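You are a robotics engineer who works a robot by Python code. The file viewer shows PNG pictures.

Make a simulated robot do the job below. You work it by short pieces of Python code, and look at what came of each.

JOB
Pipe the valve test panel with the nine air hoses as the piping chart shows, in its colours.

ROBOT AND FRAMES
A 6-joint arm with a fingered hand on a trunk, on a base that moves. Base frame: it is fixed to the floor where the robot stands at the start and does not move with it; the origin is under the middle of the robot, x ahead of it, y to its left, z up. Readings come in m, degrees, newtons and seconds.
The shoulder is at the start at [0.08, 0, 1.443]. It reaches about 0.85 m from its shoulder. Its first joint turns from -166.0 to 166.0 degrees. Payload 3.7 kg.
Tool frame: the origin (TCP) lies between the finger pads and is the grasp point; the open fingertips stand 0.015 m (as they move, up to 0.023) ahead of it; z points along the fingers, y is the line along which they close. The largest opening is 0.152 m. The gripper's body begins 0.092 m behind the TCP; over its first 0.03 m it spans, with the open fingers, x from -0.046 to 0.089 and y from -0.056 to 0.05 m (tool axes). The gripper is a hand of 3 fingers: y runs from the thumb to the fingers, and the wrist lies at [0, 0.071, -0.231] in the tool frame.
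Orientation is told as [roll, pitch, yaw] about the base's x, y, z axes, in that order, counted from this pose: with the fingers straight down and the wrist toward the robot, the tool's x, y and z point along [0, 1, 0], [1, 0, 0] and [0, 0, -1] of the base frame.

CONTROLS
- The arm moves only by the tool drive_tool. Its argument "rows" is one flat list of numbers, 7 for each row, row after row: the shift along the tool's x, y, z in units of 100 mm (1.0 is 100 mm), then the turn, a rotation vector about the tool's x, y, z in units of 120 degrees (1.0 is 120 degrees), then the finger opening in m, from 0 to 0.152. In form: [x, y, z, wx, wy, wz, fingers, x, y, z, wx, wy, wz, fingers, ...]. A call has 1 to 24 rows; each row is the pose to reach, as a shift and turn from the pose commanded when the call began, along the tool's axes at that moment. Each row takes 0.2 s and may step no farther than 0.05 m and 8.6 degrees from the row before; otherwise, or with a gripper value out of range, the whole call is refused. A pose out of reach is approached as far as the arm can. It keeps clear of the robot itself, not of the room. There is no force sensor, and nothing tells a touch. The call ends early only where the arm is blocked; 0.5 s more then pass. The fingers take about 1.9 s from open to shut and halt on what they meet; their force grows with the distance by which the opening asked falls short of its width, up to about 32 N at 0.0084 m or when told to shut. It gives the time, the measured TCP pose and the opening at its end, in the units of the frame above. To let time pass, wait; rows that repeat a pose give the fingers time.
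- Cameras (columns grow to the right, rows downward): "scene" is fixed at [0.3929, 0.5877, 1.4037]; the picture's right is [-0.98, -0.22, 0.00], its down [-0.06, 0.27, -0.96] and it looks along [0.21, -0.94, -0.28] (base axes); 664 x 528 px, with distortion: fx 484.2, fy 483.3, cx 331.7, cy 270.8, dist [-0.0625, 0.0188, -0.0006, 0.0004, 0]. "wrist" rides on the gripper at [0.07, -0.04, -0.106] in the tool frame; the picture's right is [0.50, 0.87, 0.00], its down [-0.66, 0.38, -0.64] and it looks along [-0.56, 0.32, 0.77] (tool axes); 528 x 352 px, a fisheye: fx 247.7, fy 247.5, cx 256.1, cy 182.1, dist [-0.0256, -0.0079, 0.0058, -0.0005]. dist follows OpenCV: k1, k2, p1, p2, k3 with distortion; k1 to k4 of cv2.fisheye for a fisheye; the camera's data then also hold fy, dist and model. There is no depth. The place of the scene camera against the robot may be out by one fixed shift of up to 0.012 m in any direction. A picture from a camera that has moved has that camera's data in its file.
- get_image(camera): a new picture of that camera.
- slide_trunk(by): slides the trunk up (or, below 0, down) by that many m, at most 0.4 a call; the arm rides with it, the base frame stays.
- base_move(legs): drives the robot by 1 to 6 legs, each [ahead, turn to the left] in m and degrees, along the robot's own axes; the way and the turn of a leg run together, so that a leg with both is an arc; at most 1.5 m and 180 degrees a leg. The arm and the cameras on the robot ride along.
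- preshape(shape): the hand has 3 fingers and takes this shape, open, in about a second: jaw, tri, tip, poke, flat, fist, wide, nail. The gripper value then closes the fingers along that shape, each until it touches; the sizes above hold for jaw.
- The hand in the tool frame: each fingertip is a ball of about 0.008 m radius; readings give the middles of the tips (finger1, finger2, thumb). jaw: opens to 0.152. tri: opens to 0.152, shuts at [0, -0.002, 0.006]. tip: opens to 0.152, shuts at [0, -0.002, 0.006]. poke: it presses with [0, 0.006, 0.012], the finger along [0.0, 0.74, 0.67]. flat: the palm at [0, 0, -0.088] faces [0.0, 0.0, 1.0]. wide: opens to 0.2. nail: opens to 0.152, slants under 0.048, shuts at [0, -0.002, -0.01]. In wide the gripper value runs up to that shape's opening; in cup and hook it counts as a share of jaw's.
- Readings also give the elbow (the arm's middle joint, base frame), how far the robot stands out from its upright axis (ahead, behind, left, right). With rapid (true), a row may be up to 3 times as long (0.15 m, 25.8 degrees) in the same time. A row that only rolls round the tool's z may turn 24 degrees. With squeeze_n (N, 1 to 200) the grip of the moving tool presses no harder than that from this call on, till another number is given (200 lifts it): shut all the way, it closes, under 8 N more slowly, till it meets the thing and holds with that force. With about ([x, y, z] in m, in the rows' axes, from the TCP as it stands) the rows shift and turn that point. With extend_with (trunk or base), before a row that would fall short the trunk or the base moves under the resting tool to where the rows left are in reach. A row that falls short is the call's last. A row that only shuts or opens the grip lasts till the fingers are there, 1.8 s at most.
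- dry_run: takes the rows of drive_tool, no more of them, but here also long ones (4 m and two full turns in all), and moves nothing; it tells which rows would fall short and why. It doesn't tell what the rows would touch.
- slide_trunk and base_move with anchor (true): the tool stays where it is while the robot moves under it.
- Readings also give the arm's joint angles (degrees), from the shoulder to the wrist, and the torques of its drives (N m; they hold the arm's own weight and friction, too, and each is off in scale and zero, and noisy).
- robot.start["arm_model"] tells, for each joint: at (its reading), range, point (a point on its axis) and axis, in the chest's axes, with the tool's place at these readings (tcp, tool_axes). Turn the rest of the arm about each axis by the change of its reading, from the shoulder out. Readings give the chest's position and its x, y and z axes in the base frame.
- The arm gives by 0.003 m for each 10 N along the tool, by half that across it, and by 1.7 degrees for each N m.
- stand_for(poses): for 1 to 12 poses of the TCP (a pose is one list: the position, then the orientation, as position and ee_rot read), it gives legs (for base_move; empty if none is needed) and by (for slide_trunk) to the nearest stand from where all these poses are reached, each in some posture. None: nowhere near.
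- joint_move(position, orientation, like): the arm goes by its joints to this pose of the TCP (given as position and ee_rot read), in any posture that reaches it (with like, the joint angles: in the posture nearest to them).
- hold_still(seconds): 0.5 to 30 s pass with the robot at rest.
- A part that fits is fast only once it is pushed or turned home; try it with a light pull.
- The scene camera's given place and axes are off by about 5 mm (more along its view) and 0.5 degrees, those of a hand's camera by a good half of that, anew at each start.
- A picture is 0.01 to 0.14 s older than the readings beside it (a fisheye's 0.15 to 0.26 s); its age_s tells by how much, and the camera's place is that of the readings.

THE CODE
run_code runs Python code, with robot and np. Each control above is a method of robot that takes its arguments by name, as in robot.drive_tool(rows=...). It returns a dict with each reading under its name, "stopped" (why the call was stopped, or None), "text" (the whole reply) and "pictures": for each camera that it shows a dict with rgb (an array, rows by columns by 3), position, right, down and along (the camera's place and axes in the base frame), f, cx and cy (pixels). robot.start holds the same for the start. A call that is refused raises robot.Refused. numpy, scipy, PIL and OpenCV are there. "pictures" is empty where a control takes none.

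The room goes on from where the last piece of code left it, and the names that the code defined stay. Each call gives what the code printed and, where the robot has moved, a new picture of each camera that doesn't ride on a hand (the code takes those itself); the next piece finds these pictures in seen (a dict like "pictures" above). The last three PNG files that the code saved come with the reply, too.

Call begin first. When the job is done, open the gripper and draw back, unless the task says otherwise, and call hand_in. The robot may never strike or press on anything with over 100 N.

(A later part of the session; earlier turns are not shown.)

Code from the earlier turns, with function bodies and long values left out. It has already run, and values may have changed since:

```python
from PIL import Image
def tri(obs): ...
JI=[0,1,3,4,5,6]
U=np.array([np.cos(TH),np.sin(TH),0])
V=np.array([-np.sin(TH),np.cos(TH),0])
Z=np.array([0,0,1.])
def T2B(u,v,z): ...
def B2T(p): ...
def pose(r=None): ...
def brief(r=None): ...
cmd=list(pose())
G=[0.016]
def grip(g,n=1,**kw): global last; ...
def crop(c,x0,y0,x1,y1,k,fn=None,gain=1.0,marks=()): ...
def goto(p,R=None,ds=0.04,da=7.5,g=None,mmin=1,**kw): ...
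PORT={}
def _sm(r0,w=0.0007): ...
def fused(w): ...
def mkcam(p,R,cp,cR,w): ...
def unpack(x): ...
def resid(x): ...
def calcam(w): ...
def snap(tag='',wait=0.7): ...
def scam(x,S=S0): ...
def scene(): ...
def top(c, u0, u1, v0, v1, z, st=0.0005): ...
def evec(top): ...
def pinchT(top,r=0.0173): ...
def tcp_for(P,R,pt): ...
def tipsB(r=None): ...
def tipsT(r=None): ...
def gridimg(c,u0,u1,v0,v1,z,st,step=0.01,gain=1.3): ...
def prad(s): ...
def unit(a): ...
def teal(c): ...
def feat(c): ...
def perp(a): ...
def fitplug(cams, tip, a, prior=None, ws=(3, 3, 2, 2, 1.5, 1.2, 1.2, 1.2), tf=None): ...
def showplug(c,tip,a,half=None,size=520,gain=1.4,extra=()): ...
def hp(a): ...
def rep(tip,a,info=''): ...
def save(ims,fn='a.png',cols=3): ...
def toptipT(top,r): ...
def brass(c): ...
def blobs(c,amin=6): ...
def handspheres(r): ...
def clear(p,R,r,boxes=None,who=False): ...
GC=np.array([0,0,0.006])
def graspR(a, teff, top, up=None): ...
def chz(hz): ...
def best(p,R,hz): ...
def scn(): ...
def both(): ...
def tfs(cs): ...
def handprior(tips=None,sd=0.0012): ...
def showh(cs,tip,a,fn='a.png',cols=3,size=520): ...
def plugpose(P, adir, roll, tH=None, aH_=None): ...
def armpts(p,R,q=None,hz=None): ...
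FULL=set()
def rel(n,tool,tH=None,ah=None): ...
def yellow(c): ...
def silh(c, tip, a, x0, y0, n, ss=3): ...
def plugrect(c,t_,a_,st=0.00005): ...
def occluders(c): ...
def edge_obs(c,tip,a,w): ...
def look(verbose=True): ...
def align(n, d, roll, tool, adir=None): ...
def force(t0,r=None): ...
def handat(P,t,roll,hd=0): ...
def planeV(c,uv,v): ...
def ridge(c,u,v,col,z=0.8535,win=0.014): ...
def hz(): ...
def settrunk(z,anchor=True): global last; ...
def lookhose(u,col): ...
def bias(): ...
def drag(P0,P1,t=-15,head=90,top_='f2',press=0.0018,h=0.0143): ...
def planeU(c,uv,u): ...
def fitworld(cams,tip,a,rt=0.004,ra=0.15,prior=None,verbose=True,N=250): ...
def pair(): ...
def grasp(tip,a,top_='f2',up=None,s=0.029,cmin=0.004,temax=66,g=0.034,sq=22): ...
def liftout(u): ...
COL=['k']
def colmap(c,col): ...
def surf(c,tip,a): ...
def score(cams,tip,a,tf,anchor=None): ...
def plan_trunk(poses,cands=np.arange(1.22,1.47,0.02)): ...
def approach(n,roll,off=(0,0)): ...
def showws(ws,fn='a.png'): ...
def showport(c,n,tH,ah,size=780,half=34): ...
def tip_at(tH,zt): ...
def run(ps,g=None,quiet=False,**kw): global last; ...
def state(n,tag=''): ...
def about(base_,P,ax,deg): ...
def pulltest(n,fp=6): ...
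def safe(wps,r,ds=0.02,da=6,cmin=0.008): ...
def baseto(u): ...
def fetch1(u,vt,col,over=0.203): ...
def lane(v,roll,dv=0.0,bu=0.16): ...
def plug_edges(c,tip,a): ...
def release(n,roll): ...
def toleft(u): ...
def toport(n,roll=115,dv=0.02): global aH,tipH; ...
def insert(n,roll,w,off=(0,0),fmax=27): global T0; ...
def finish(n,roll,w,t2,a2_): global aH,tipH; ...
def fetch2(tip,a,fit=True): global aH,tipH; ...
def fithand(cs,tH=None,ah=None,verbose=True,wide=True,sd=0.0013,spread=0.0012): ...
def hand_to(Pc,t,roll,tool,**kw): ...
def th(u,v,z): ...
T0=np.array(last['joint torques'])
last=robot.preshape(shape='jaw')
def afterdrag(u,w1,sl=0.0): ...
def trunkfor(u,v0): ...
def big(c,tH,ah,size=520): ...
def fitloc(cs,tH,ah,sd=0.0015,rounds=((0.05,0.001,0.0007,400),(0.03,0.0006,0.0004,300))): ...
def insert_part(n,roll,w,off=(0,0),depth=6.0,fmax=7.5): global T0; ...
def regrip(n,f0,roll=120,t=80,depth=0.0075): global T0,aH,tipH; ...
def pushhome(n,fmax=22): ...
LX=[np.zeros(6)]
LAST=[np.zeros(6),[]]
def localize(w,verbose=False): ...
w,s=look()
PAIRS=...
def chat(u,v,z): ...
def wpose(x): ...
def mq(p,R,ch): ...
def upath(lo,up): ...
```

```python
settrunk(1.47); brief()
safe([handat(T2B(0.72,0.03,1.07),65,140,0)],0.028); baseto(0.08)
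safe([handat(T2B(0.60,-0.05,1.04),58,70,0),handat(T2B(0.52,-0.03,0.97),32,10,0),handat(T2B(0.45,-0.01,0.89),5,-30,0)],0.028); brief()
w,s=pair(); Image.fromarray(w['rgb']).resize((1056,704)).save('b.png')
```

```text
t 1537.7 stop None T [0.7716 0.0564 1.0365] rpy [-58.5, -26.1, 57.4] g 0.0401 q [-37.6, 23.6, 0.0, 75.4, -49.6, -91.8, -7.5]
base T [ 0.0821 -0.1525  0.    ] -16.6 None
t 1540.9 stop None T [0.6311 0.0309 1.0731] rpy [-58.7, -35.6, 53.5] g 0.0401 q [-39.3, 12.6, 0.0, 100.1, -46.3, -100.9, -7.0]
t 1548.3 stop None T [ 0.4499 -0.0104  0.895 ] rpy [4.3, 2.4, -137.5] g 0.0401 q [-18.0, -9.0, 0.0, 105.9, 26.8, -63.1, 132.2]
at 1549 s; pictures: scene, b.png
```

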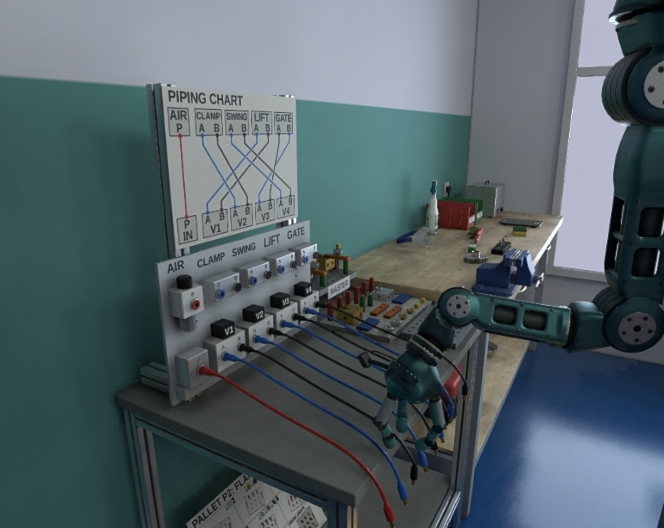

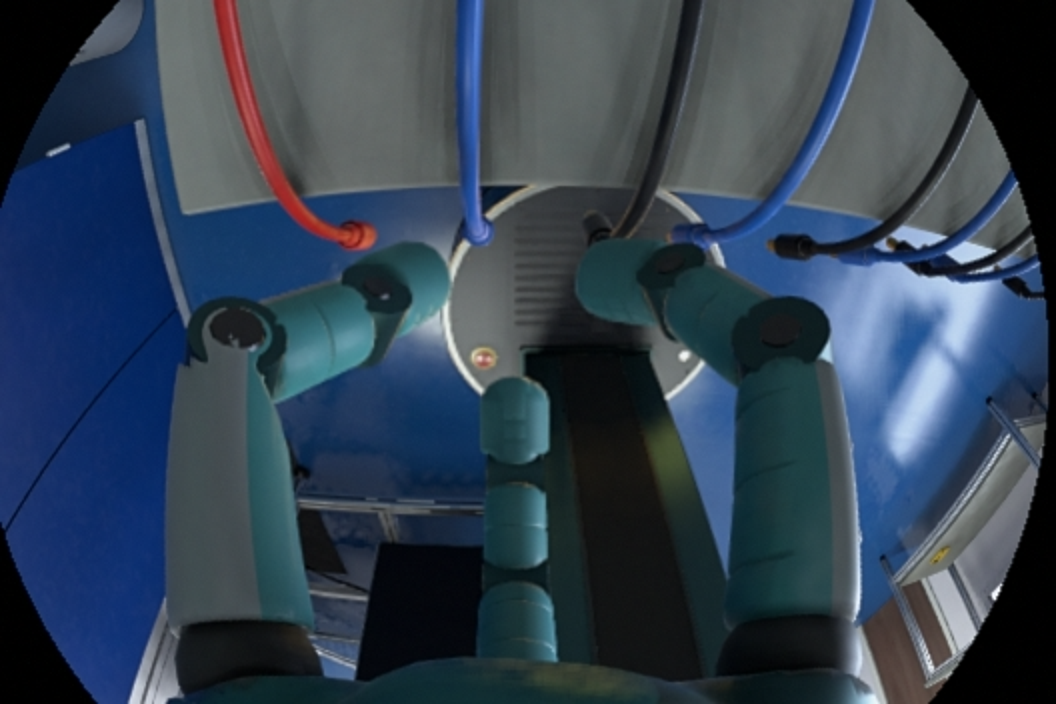

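```python
c0=tri([(s,(402,492)),(w,(240,116))]); print(c0)
c0=c0[0] if isinstance(c0,tuple) else c0; print(B2T(c0))
COL[0]='b'; a0=unit(-U*np.cos(1.15)-Z*np.sin(1.15))
tip,a=fitworld([w,s],c0+0.025*a0,a0,rt=0.005,N=700)
save([showplug(c,tip,a) for c in(w,s)])
for te in(48,52,56,60,64):
    R=graspR(a,te,'f2',-U); p=tcp_for(tip-0.029*a,R,GC); print(te,clear(p,R,0.025,who=True),best(p,R,hz()))
```

```text
(array([ 0.423 , -0.1277,  0.7875]), [0.1, 0.18])
[0.4418 0.0038 0.7875]
   fit 134.9 [0.4337 0.0044 0.7655] (177.5, -68.6) {'n': [67, 88], 'rms': 0.5532343626640341}
   fit 134.0 [0.4333 0.0044 0.7662] (-177.3, -65.9) {'n': [71, 77], 'rms': 0.46454487342791134}
   fit 133.3 [0.4336 0.0046 0.7656] (176.4, -68.5) {'n': [64, 86], 'rms': 0.5443168182166801}
48 (np.float64(0.0077139542009491465), 0, 51) [-27, -13, 81, 41, -21, 109]
52 (np.float64(0.0060820953700881746), 0, 10) [-25, -11, 82, 38, -27, 113]
56 (np.float64(0.0034919420325957955), 0, 13) [-23, -10, 82, 37, -33, 116]
60 (np.float64(0.00045273128215129674), 0, 13) [-22, -8, 82, 36, -38, 118]
64 (np.float64(-0.0024782541699602152), 0, 55) [-20, -6, 81, 35, -43, 120]
at 1549 s; pictures: a.png
```

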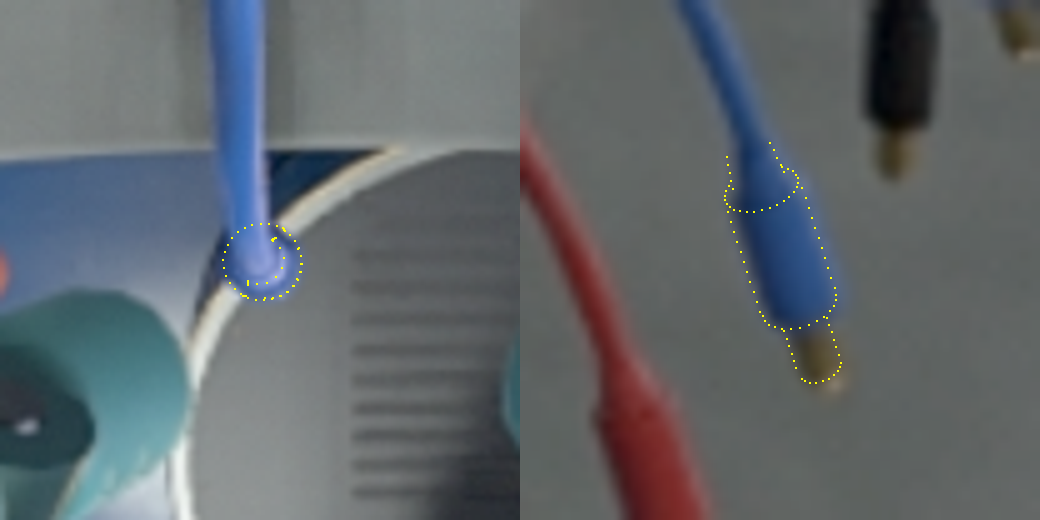

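```python
def grasp2(tip,a,top_,s=0.029,cmin=0.0035,temax=66,g=0.031,sq=25,up=None):
    global T0
    up=-U if up is None else up; n_=unit(up-a*(a@up))
    for te in range(temax,44,-1):
        R=graspR(a,te,top_,up); p=tcp_for(tip-s*a,R,GC)
        if clear(p,R,0.008+g/2)>cmin: break
    print('teff',te,'clear',round(clear(p,R,0.008+g/2),4),best(p,R,hz()))
    if abs(G[0]-g)>1e-4: grip(g,squeeze_n=200)
    safe([(p+0.04*n_+0.06*Z,R),(p+0.033*n_+0.02*Z,R),(p+0.022*n_+0.003*Z,R)],0.008+g/2,ds=0.015,cmin=0.004)
    b=bias(); T0=np.array(last['joint torques']); w0=snap(wait=0)
    goto(p+b,R,ds=0.005,quiet=True); w1,s1=pair(); print('at',(B2T(pose()[0]-p)*1000).round(1),'F',force(T0).round(1))
    grip(0.0,squeeze_n=sq); w2=snap(); print('g',last['grip_width'],tipsT().round(1).tolist())
    save([np.array(crop(x,186,90,326,230,3,None,1.5).resize((400,400))) for x in(w0,w1,w2)]+[showplug(s1,tip,a,size=400,half=33)],cols=4)
    return w0,w1,w2
lo,up_,col=PAIRS[0]
ws=grasp2(tip+0.001*a,a,'f2')
goto(cmd[0]+0.05*Z,ds=0.008,quiet=True); w,s=pair(); print(last['grip_width'],tipsT().round(1).tolist())
```

```text
teff 56 clear 0.0041 [-23, -10, 82, 37, -33, 116]
at [-1.8  0.9  1.4] F [ 1.1  0.7 -1.9]
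g 0.0126 [[11.4, 6.4, 4.3], [-8.8, 4.1, 5.0], [-0.3, -11.8, 4.8]]
0.0127 [[11.4, 6.4, 4.3], [-8.8, 4.1, 5.0], [-0.3, -11.8, 4.8]]
at 1563 s; pictures: scene, a.png
```

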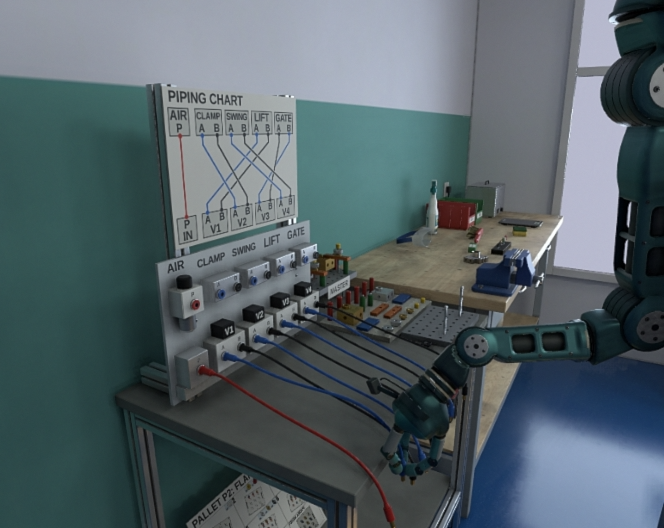

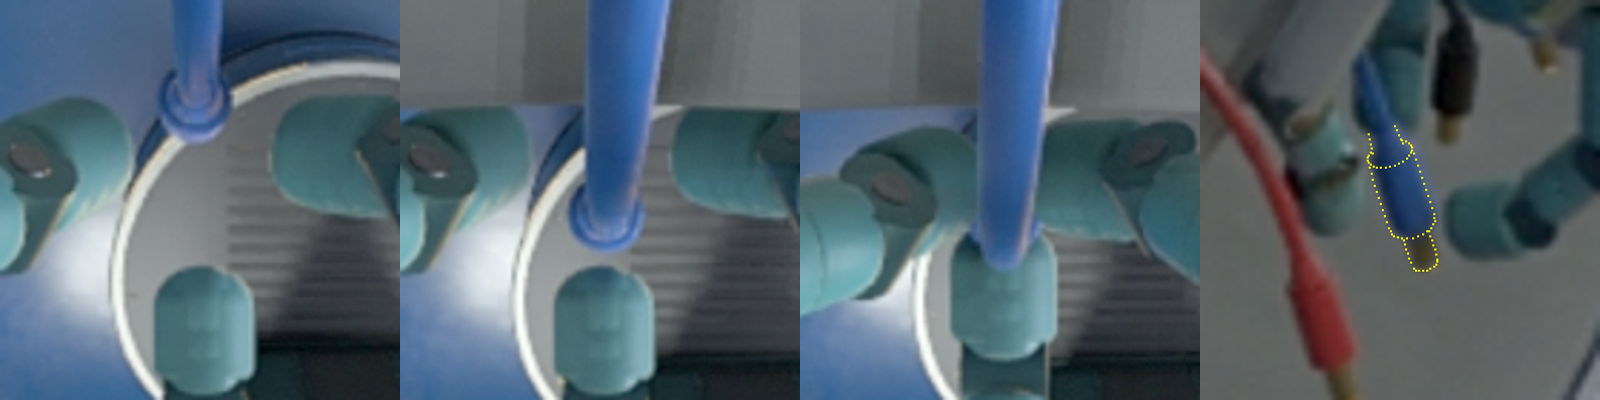

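```python
wp=upath(lo,up_); wp[1]=(0.47,wp[1][1],0.90,0,16,wp[1][5])
safe([wpose(x) for x in wp[1:3]],0.013,ds=0.012,da=5); w1,s1=pair()
safe([wpose(x) for x in wp[3:4]],0.013,ds=0.012,da=5); w2,s2=pair(); print(last['grip_width'],tipsT().round(1).tolist())
save([np.array(crop(x,170,240,490,480,3,None,1.5)) for x in(s1,s2)])
save([np.array(crop(x,0,0,528,352,2,None,1.3)) for x in(w1,w2)],'b.png',cols=1)
```

```text
0.0125 [[11.4, 6.4, 4.3], [-8.8, 4.1, 5.0], [-0.3, -11.8, 4.8]]
at 1571 s; pictures: scene, a.png, b.png
```

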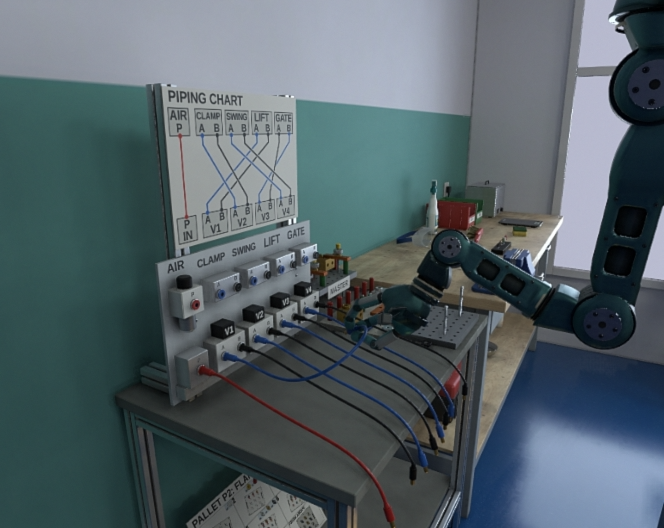

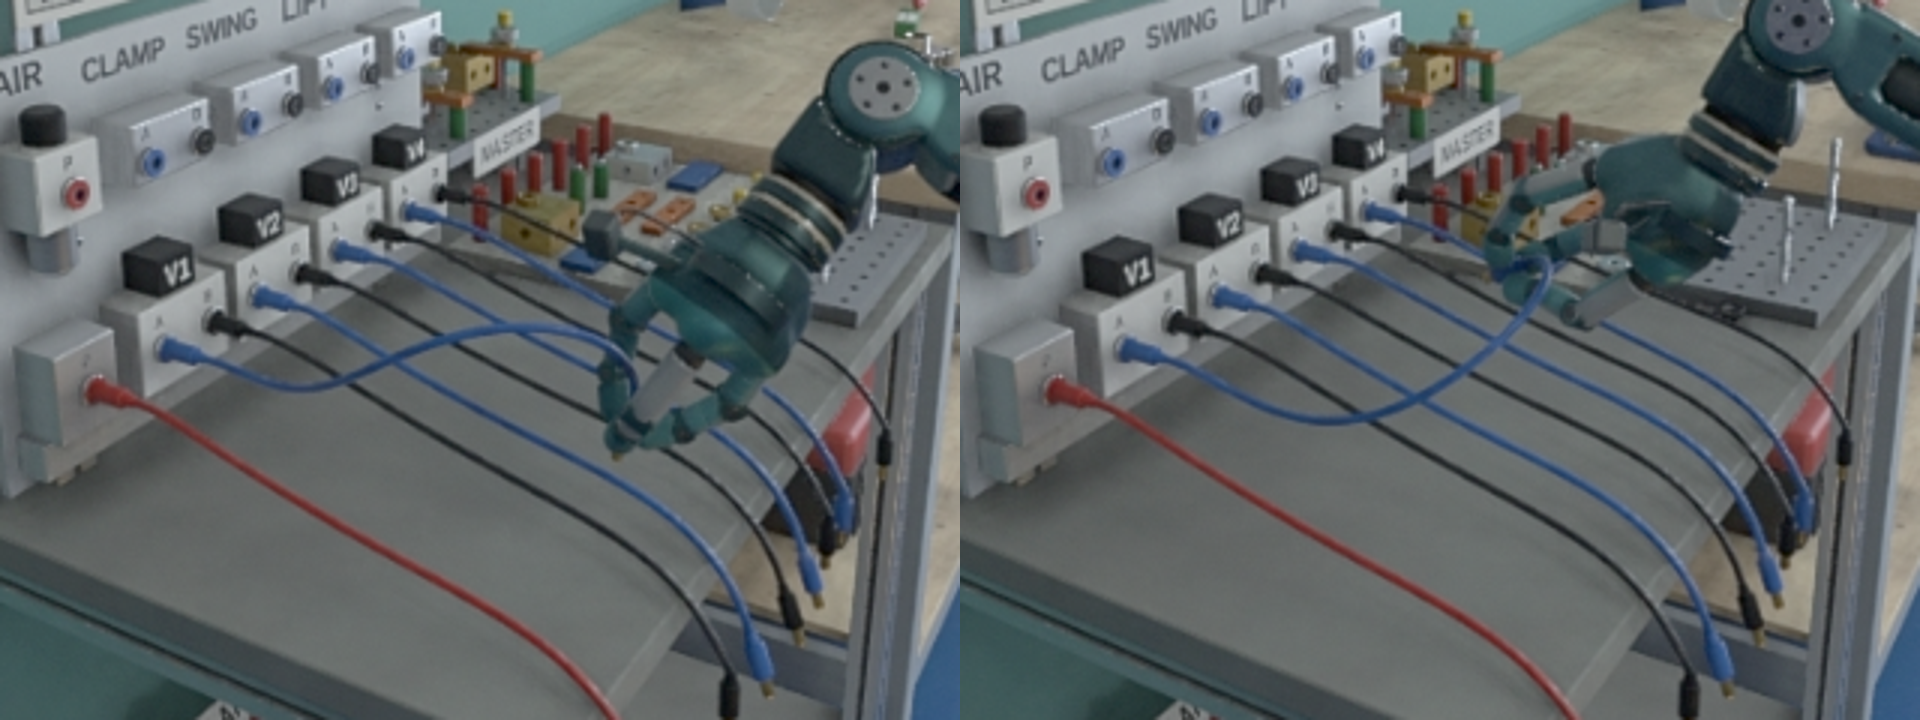

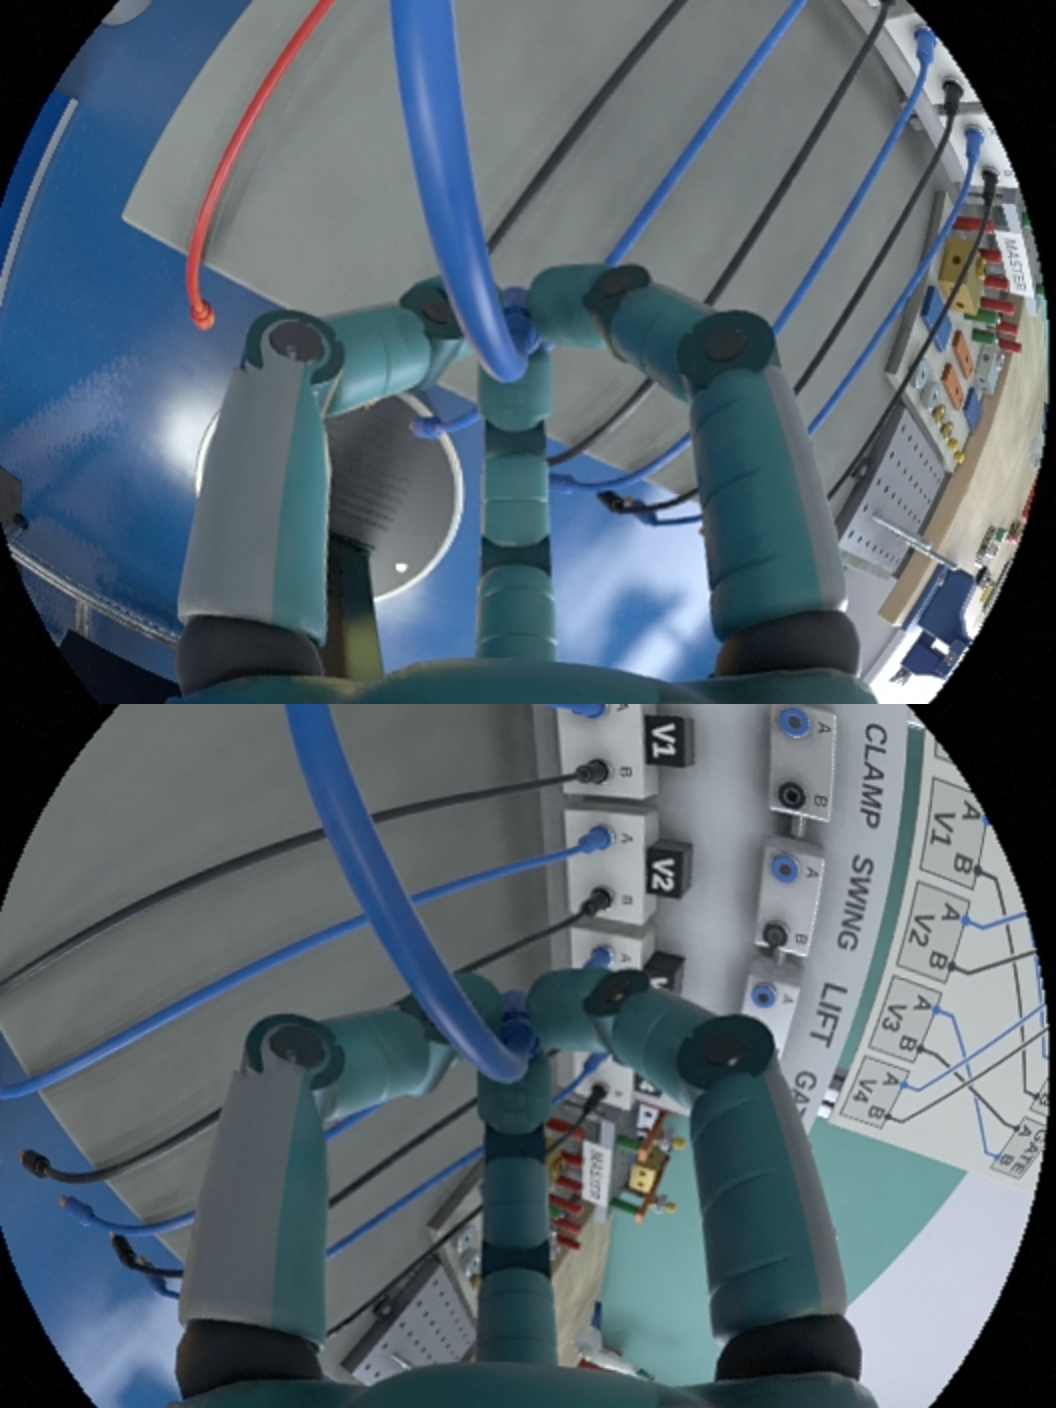

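```python
n=up_
baseto(0.14)
safe([wpose(x) for x in wp[4:5]],0.013,ds=0.012,da=5); w1,s1=look()
a0=unit([-0.15,0.09,1]); tipH=GC+0.028*a0; aH=a0
safe([plugpose(PORT[n]-0.05*U+0.015*Z,U,125),plugpose(PORT[n]-0.024*U+0.003*Z,U,140)],0.013,ds=0.012,da=5); w,s=look()
tipH,aH=fithand([w,s]); print(rel(n,w['tool'])); print(last['grip_width'],tipsT().round(1).tolist()); brief()
save([showport(c,n,tipH,aH,600) for c in(w,s)])
save([np.array(crop(w,0,0,528,352,2,None,1.3))],'b.png',cols=1)
```

```text
base T [ 0.1395 -0.1522  0.    ] -16.8 None
t 1572.4 stop None T [ 0.6528 -0.105   1.0315] rpy [42.4, -43.8, -70.1] g 0.0126 q [-0.3, -3.2, 0.0, 118.1, 21.3, -91.1, 29.6]
   loc ['LIFTA', 'SWINGB', 'SWINGA', 'CLAMPB'] [ 0.54 -0.36  0.12] [-0.02 -0.   -0.01] res 0.19
   loc ['LIFTA', 'CLAMPB', 'CLAMPA'] [-0.1  -0.79 -1.43] [ 0.07 -0.01  0.01] res 0.09
   fit 78.3 [-5.1  4.2 34.2] [-0.237  0.161  0.958] {'n': [30, 52], 'rms': 0.47970027857903913}
   fit 77.4 [-4.4  6.7 33.4] [-0.221  0.239  0.946] {'n': [26, 56], 'rms': 0.49221382450464574}
(array([-24.72,   1.27,   5.73]), (1.8, 8.2))
0.0124 [[11.4, 6.4, 4.3], [-10.2, 5.3, 4.7], [-0.3, -11.8, 4.8]]
t 1579.7 stop None T [ 0.7972 -0.2238  1.0904] rpy [-77.7, -39.6, 66.3] g 0.0124 q [4.9, 10.3, 0.0, 94.7, -30.5, -55.3, -27.6]
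at 1580 s; pictures: scene, a.png, b.png
```

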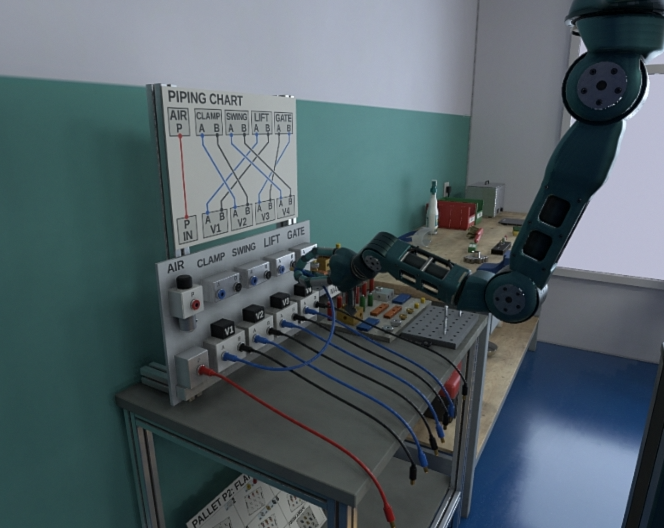

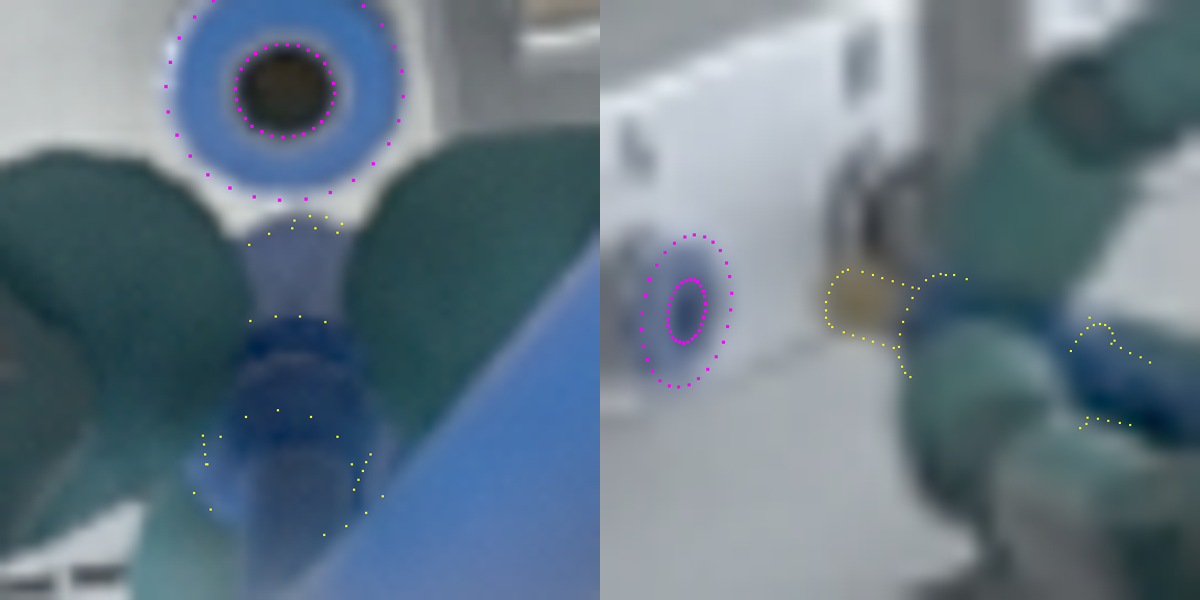

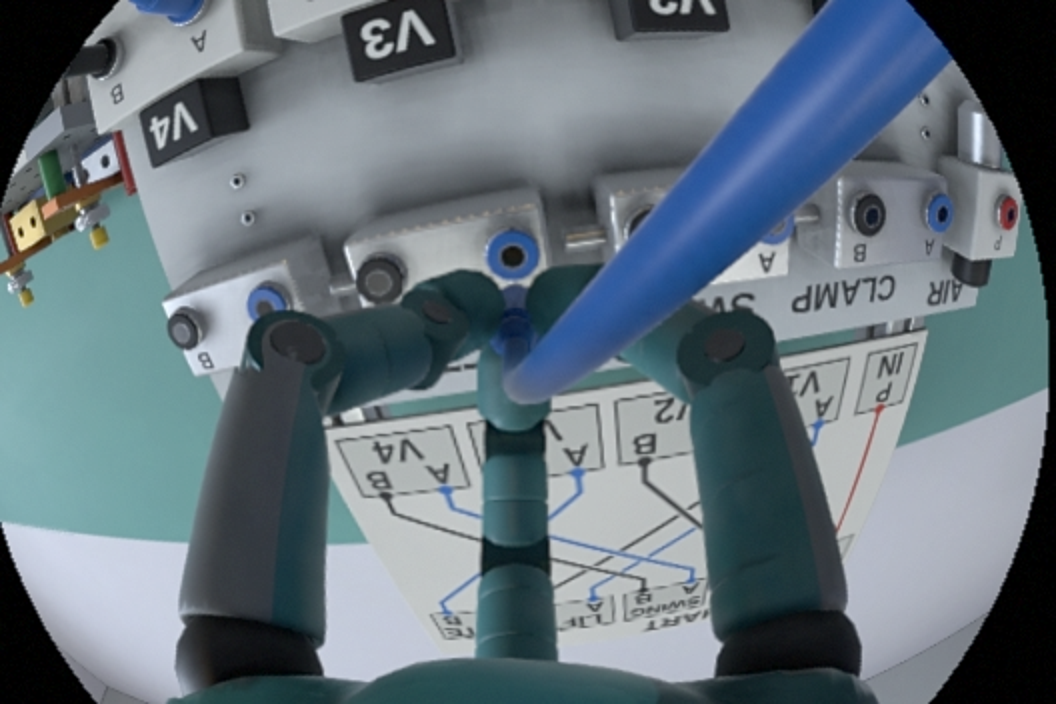

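```python
wA,sA=w,s; LX[0]=LAST[0]
tipH=np.array([-0.0043,0.0038,0.0345]); aH=unit([-0.2,0.14,0.97])
p,R=align(n,-0.012,135,w['tool']); goto(p,R,ds=0.004,da=4,quiet=True); w,s=look()
t2,a2_=fitloc([w,s,sA],tipH,aH); print(rel(n,w['tool'],t2,a2_),rel(n,w['tool']))
save([showport(c,n,t2,a2_,520) for c in(w,s)]+[showport(c,n,tipH,aH,520) for c in(w,s)],cols=2)
```

```text
loc ['SWINGA', 'CLAMPB', 'CLAMPA'] [-0.3  -0.42  0.08] [ 0.06 -0.01  0.  ] res 0.1
start 110.3
   fit 116.4 [-4.4  4.  34.7] [-0.17   0.124  0.978]
   fit 115.6 [-4.4  4.3 34. ] [-0.201  0.092  0.975]
   fit 115.5 [-4.8  3.5 34.9] [-0.189  0.078  0.979]
   fit 115.4 [-4.7  3.9 35.3] [-0.159  0.128  0.979]
(array([-12.15,  -0.34,  -0.  ]), (-1.1, -2.5)) (array([-12.27,  -0.3 ,  -0.24]), (-0.0, -0.2))
at 1582 s; pictures: scene, a.png
```

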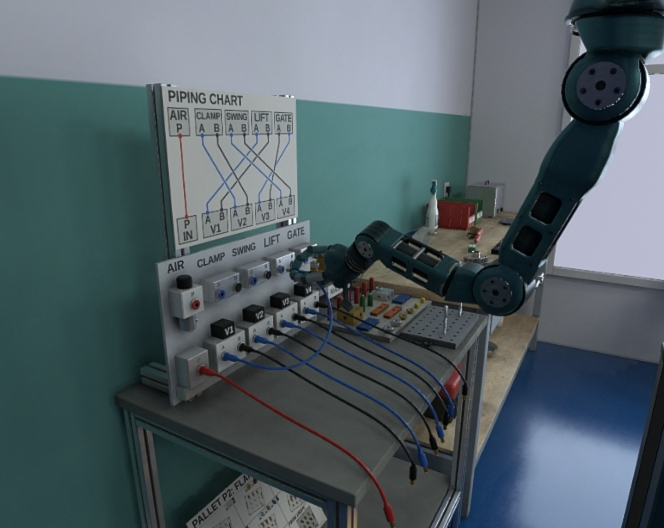

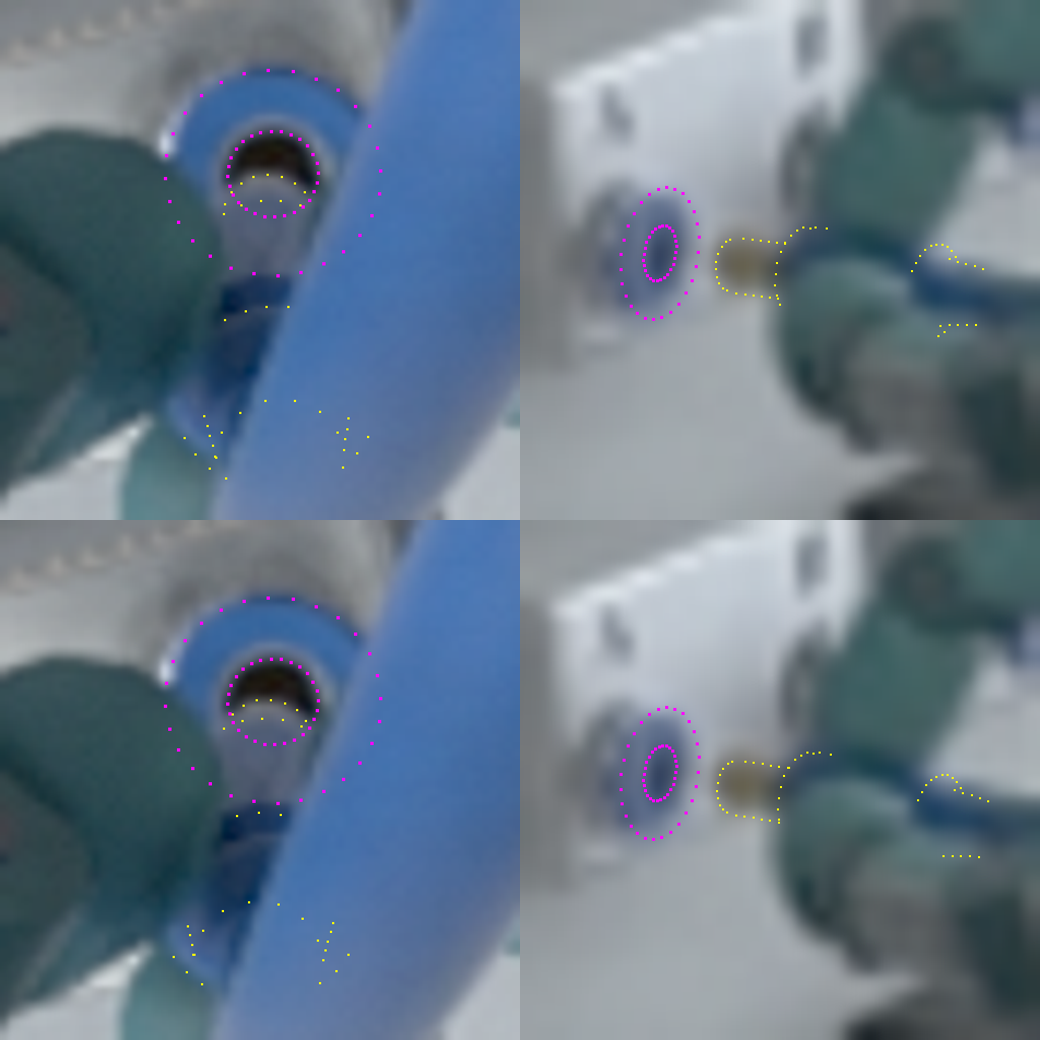

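```python
def zoomc(c,x0=235,y0=125,x1=280,y1=180,k=14,sat=2.5,gain=1.8):
    a=np.array(crop(c,x0,y0,x1,y1,k,None,gain)).astype(float); m=a.mean(2,keepdims=True); return np.clip(m+(a-m)*sat,0,255).astype(np.uint8)
save([zoomc(wA),zoomc(w),zoomc(w1)])
for c in(wA,w): print(c['rgb'][138:162,255:259].mean(1).round().astype(int).tolist())
```

```text
[[38, 65, 118], [72, 93, 134], [114, 128, 153], [133, 142, 156], [74, 82, 96], [39, 49, 70], [33, 44, 70], [34, 46, 73], [34, 46, 74], [35, 47, 74], [34, 46, 72], [33, 44, 68], [31, 42, 65], [29, 39, 61], [27, 37, 59], [23, 33, 56], [6, 18, 42], [5, 17, 42], [4, 15, 39], [6, 16, 38], [16, 26, 46], [11, 21, 41], [8, 18, 39], [7, 18, 40]]
[[6, 4, 2], [8, 6, 5], [26, 26, 27], [58, 62, 67], [54, 60, 72], [44, 52, 70], [36, 46, 68], [36, 46, 68], [36, 47, 69], [37, 48, 69], [38, 48, 68], [36, 45, 64], [34, 43, 61], [32, 41, 59], [30, 39, 58], [27, 37, 56], [11, 22, 44], [6, 18, 42], [5, 18, 42], [6, 18, 41], [16, 28, 50], [13, 26, 48], [9, 23, 47], [8, 23, 49]]
at 1582 s; pictures: a.png
```

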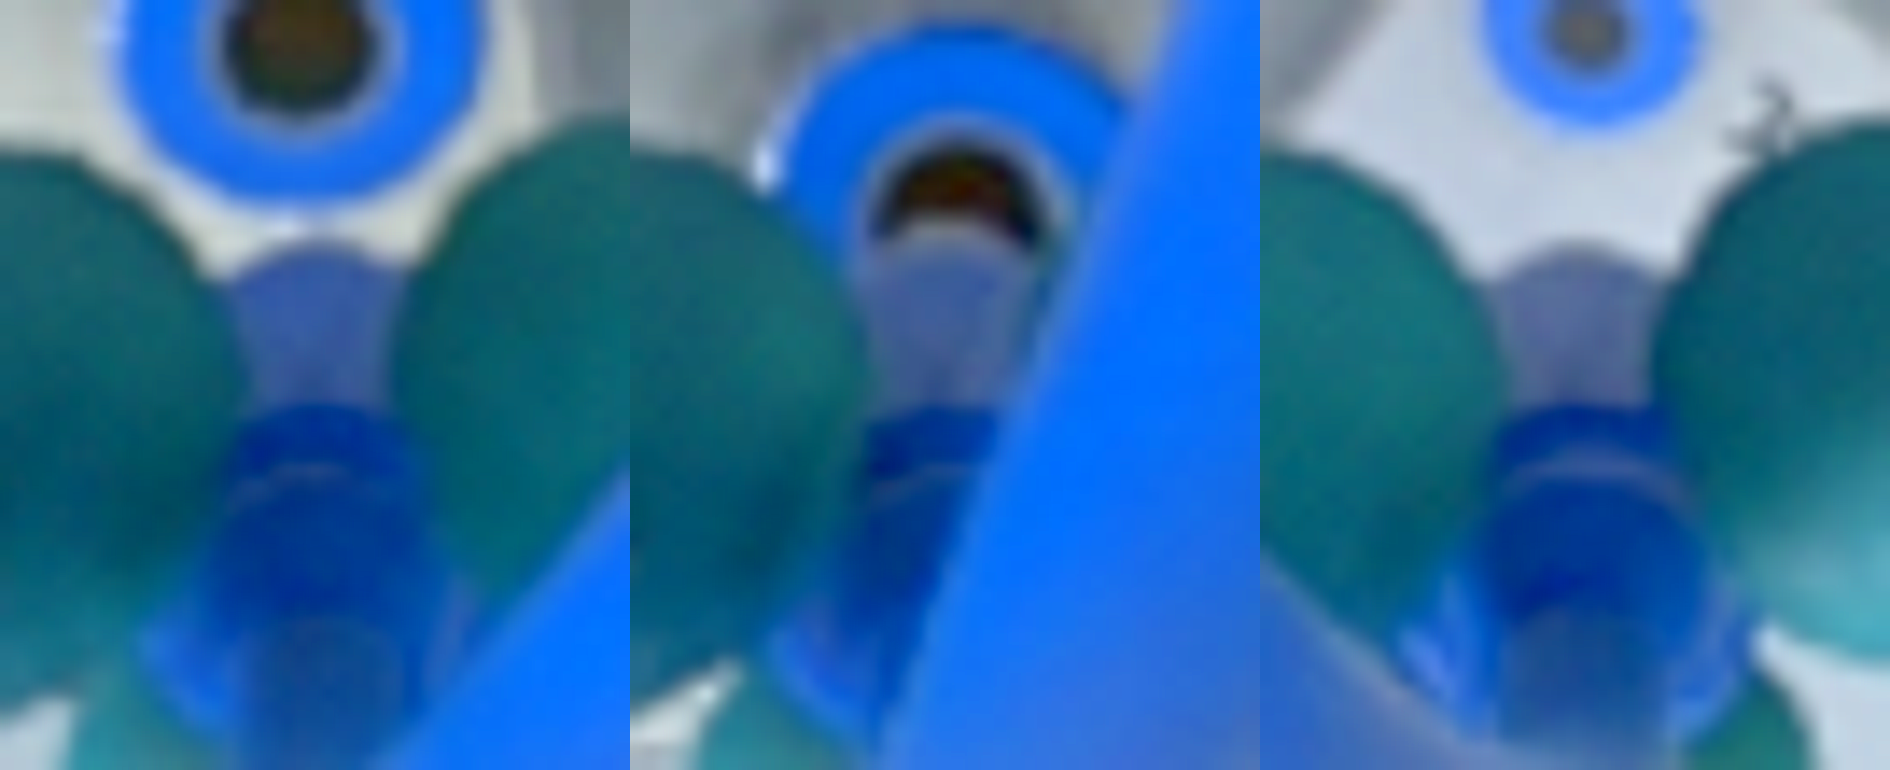

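```python
tipH=np.array([-0.0043,0.0039,0.0346]); aH=unit([-0.205,0.135,0.97]); LX[0]=LAST[0]
print(clear(*plugpose(PORT[n]+0.013*U,U,135),0.013,who=True))
ws,log=insert(n,135,w); showws(ws)
if log[-1][0]>11: pulltest(n)
```

```text
(np.float64(0.009056378234614903), 3, 27)
at -4 (array([-4.06,  0.54,  0.04]), (0.1, -0.1))
[(0.1, -2), (1.1, 0), (2.4, 2), (3.4, 7), (5.8, 3), (6.1, 4), (7.3, 8), (8.7, 10), (9.1, 13), (9.5, 15), (13.7, 12), (13.9, 16), (13.9, 20), (13.9, 18), (13.8, 23)] last [13.75 -1.1  -0.14] [23.4 -0.6  0.3] 0.0149
   rest [13.18  0.21  0.11] (-0.0, -0.1) F [ 2.3 -0.4  0.2] 0.014
   pull [12.69 -0.6   0.08] (0.0, -0.1) F [-1.6  0.6 -0. ] 0.0137
   pull [12.82  0.41  0.28] (0.0, -0.1) F [-6.1  0.7  1.3] 0.0138
HOLDS
at 1614 s; pictures: scene, a.png
```

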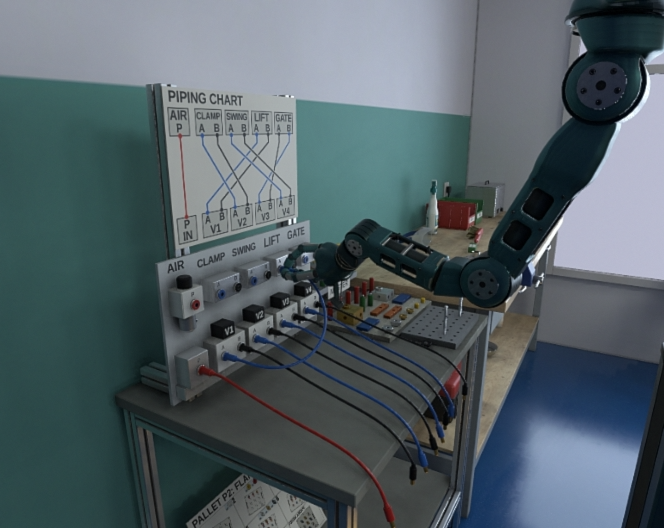

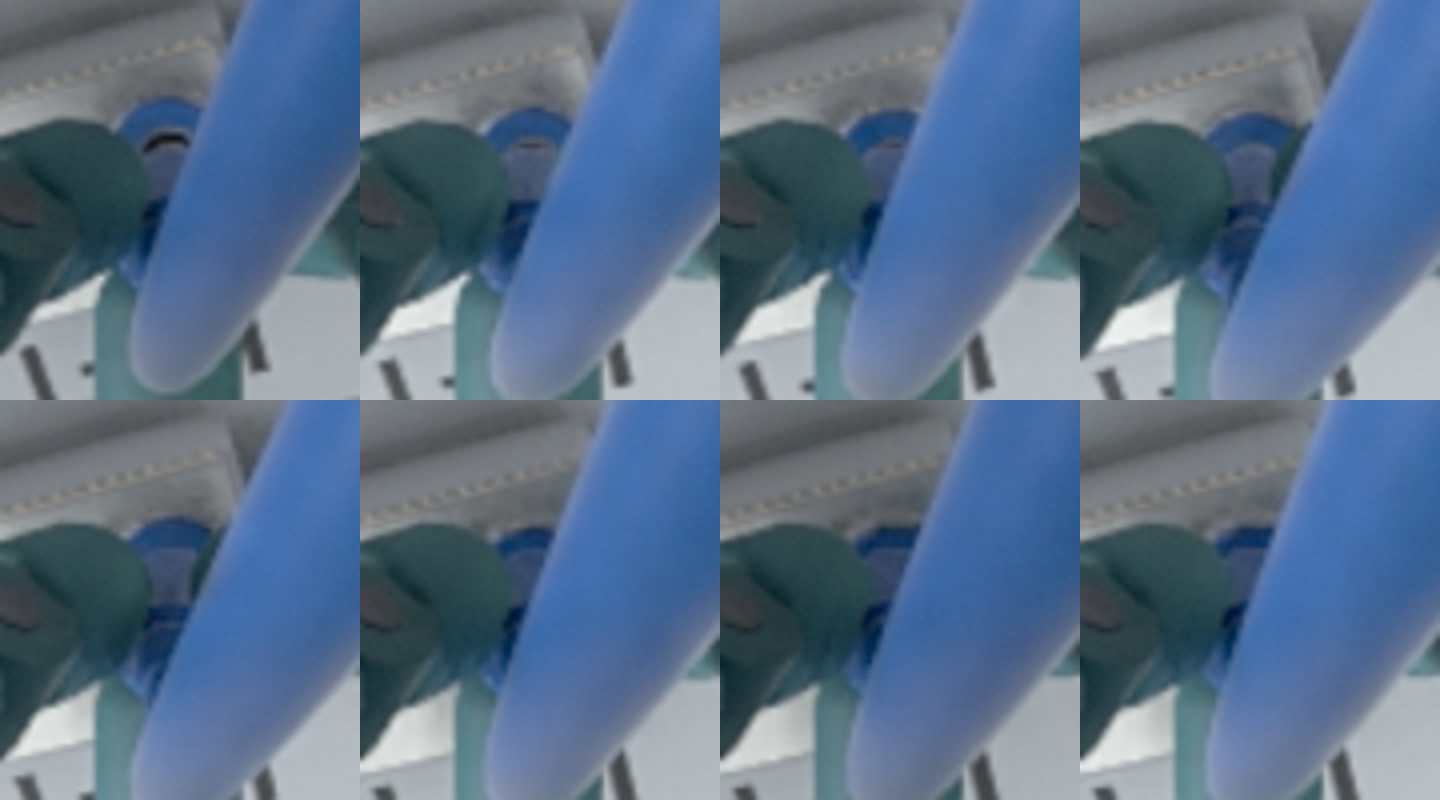

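```python
def release2(n,roll,t=None):
    grip(0.038,squeeze_n=200); FULL.add(n); P=PORT[n]; R=cmd[1].copy(); p=cmd[0].copy()
    safe([(p-0.015*U+0.002*Z,R),(p-0.04*U+0.018*Z,R),(p-0.07*U+0.055*Z,R)],0.027,ds=0.01,da=5,cmin=0.003)
    w,s=look(False); LX[0]=np.zeros(6)
    save([showplug(c,P+0.013*U,U,size=400) for c in(w,s)]+[np.array(crop(s,160,220,400,460,4,None,1.5).resize((800,800)))[:400],np.array(crop(s,160,220,400,460,4,None,1.5).resize((800,800)))[400:]][:0],'c.png')
    crop(s,160,220,440,440,4,'b.png',1.5)
    return w,s
w,s=release2(n,135)
```

```text
at 1619 s; pictures: scene, c.png, b.png
```

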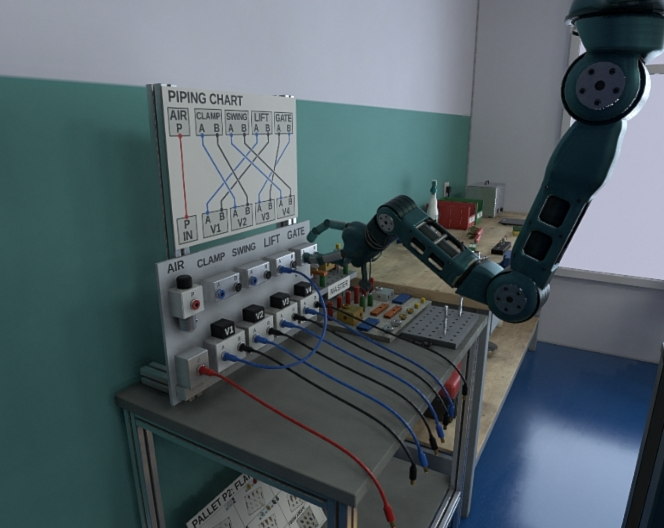

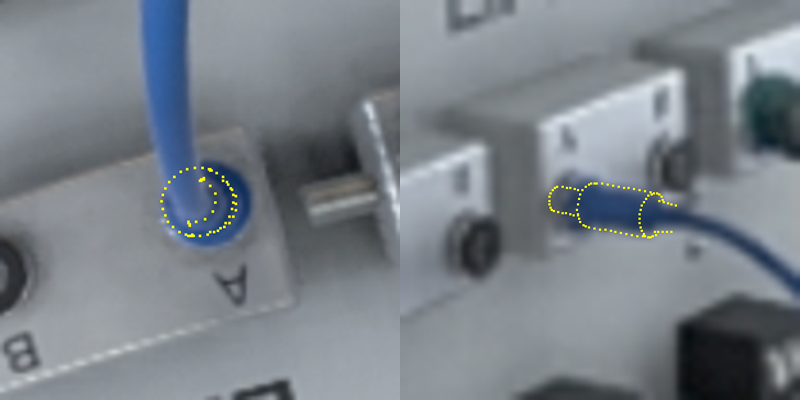

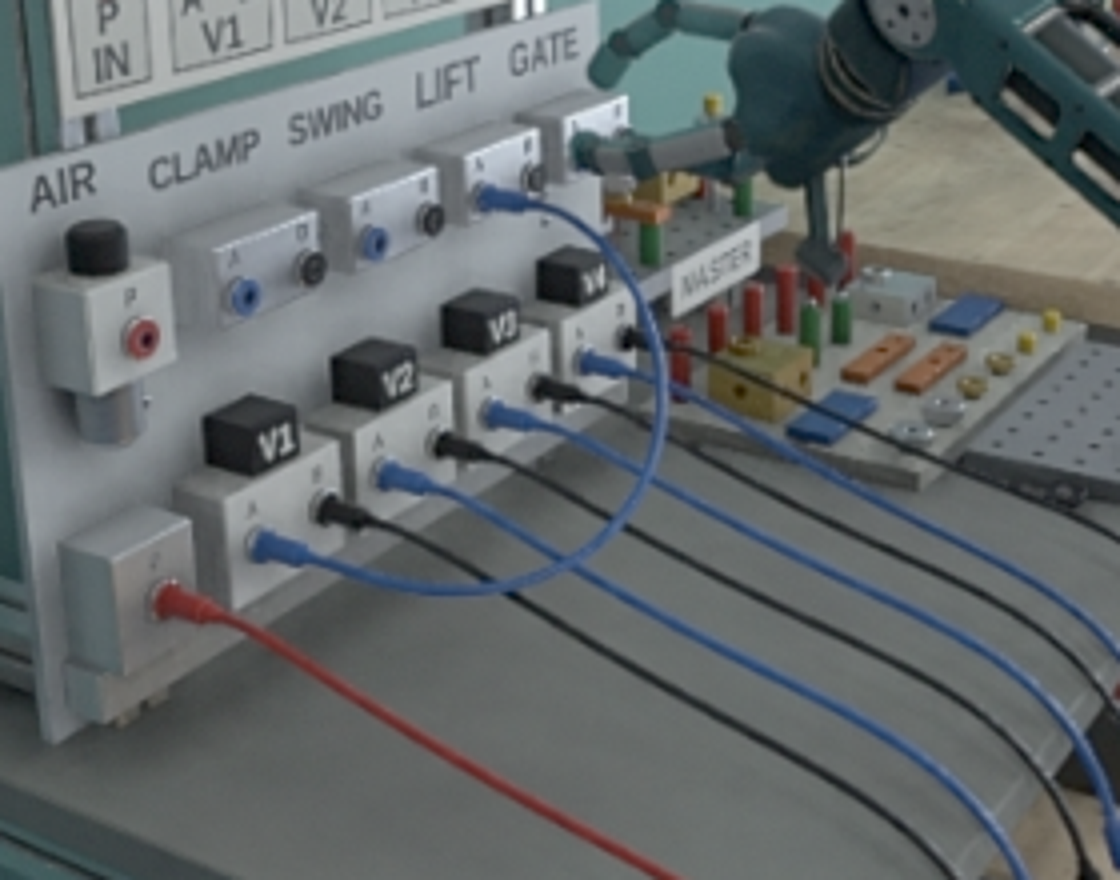

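```python
def toedge(v,rs,r_now,bu=0.08):
    vc=B2T(cmd[0])[1]
    safe([handat(T2B(0.72,0.7*vc+0.3*v,1.14),76,r_now+0.25*(rs-r_now),0)],0.028); baseto(bu)
    safe([handat(T2B(0.59,0.4*vc+0.6*v,1.07),60,r_now+0.5*(rs-r_now),0),handat(T2B(0.51,0.1*vc+0.9*v,0.98),34,r_now+0.8*(rs-r_now),0),handat(T2B(0.44,v,0.89),8,rs,0)],0.028,ds=0.03,da=7)
    w,s=pair(); return w,s
w,s=toedge(-0.05,-30,135)
Image.fromarray(w['rgb']).resize((1056,704)).save('b.png'); crop(s,370,380,490,528,6,'a.png',1.7)
```

```text
base T [ 0.0778 -0.1516  0.    ] -16.9 None
t 1623.1 stop None T [ 0.6542 -0.1727  1.1426] rpy [-15.3, -75.5, -1.5] g 0.0378 q [4.2, 4.3, 0.0, 124.3, -0.4, -92.5, -6.0]
at 1629 s; pictures: scene, b.png, a.png
```

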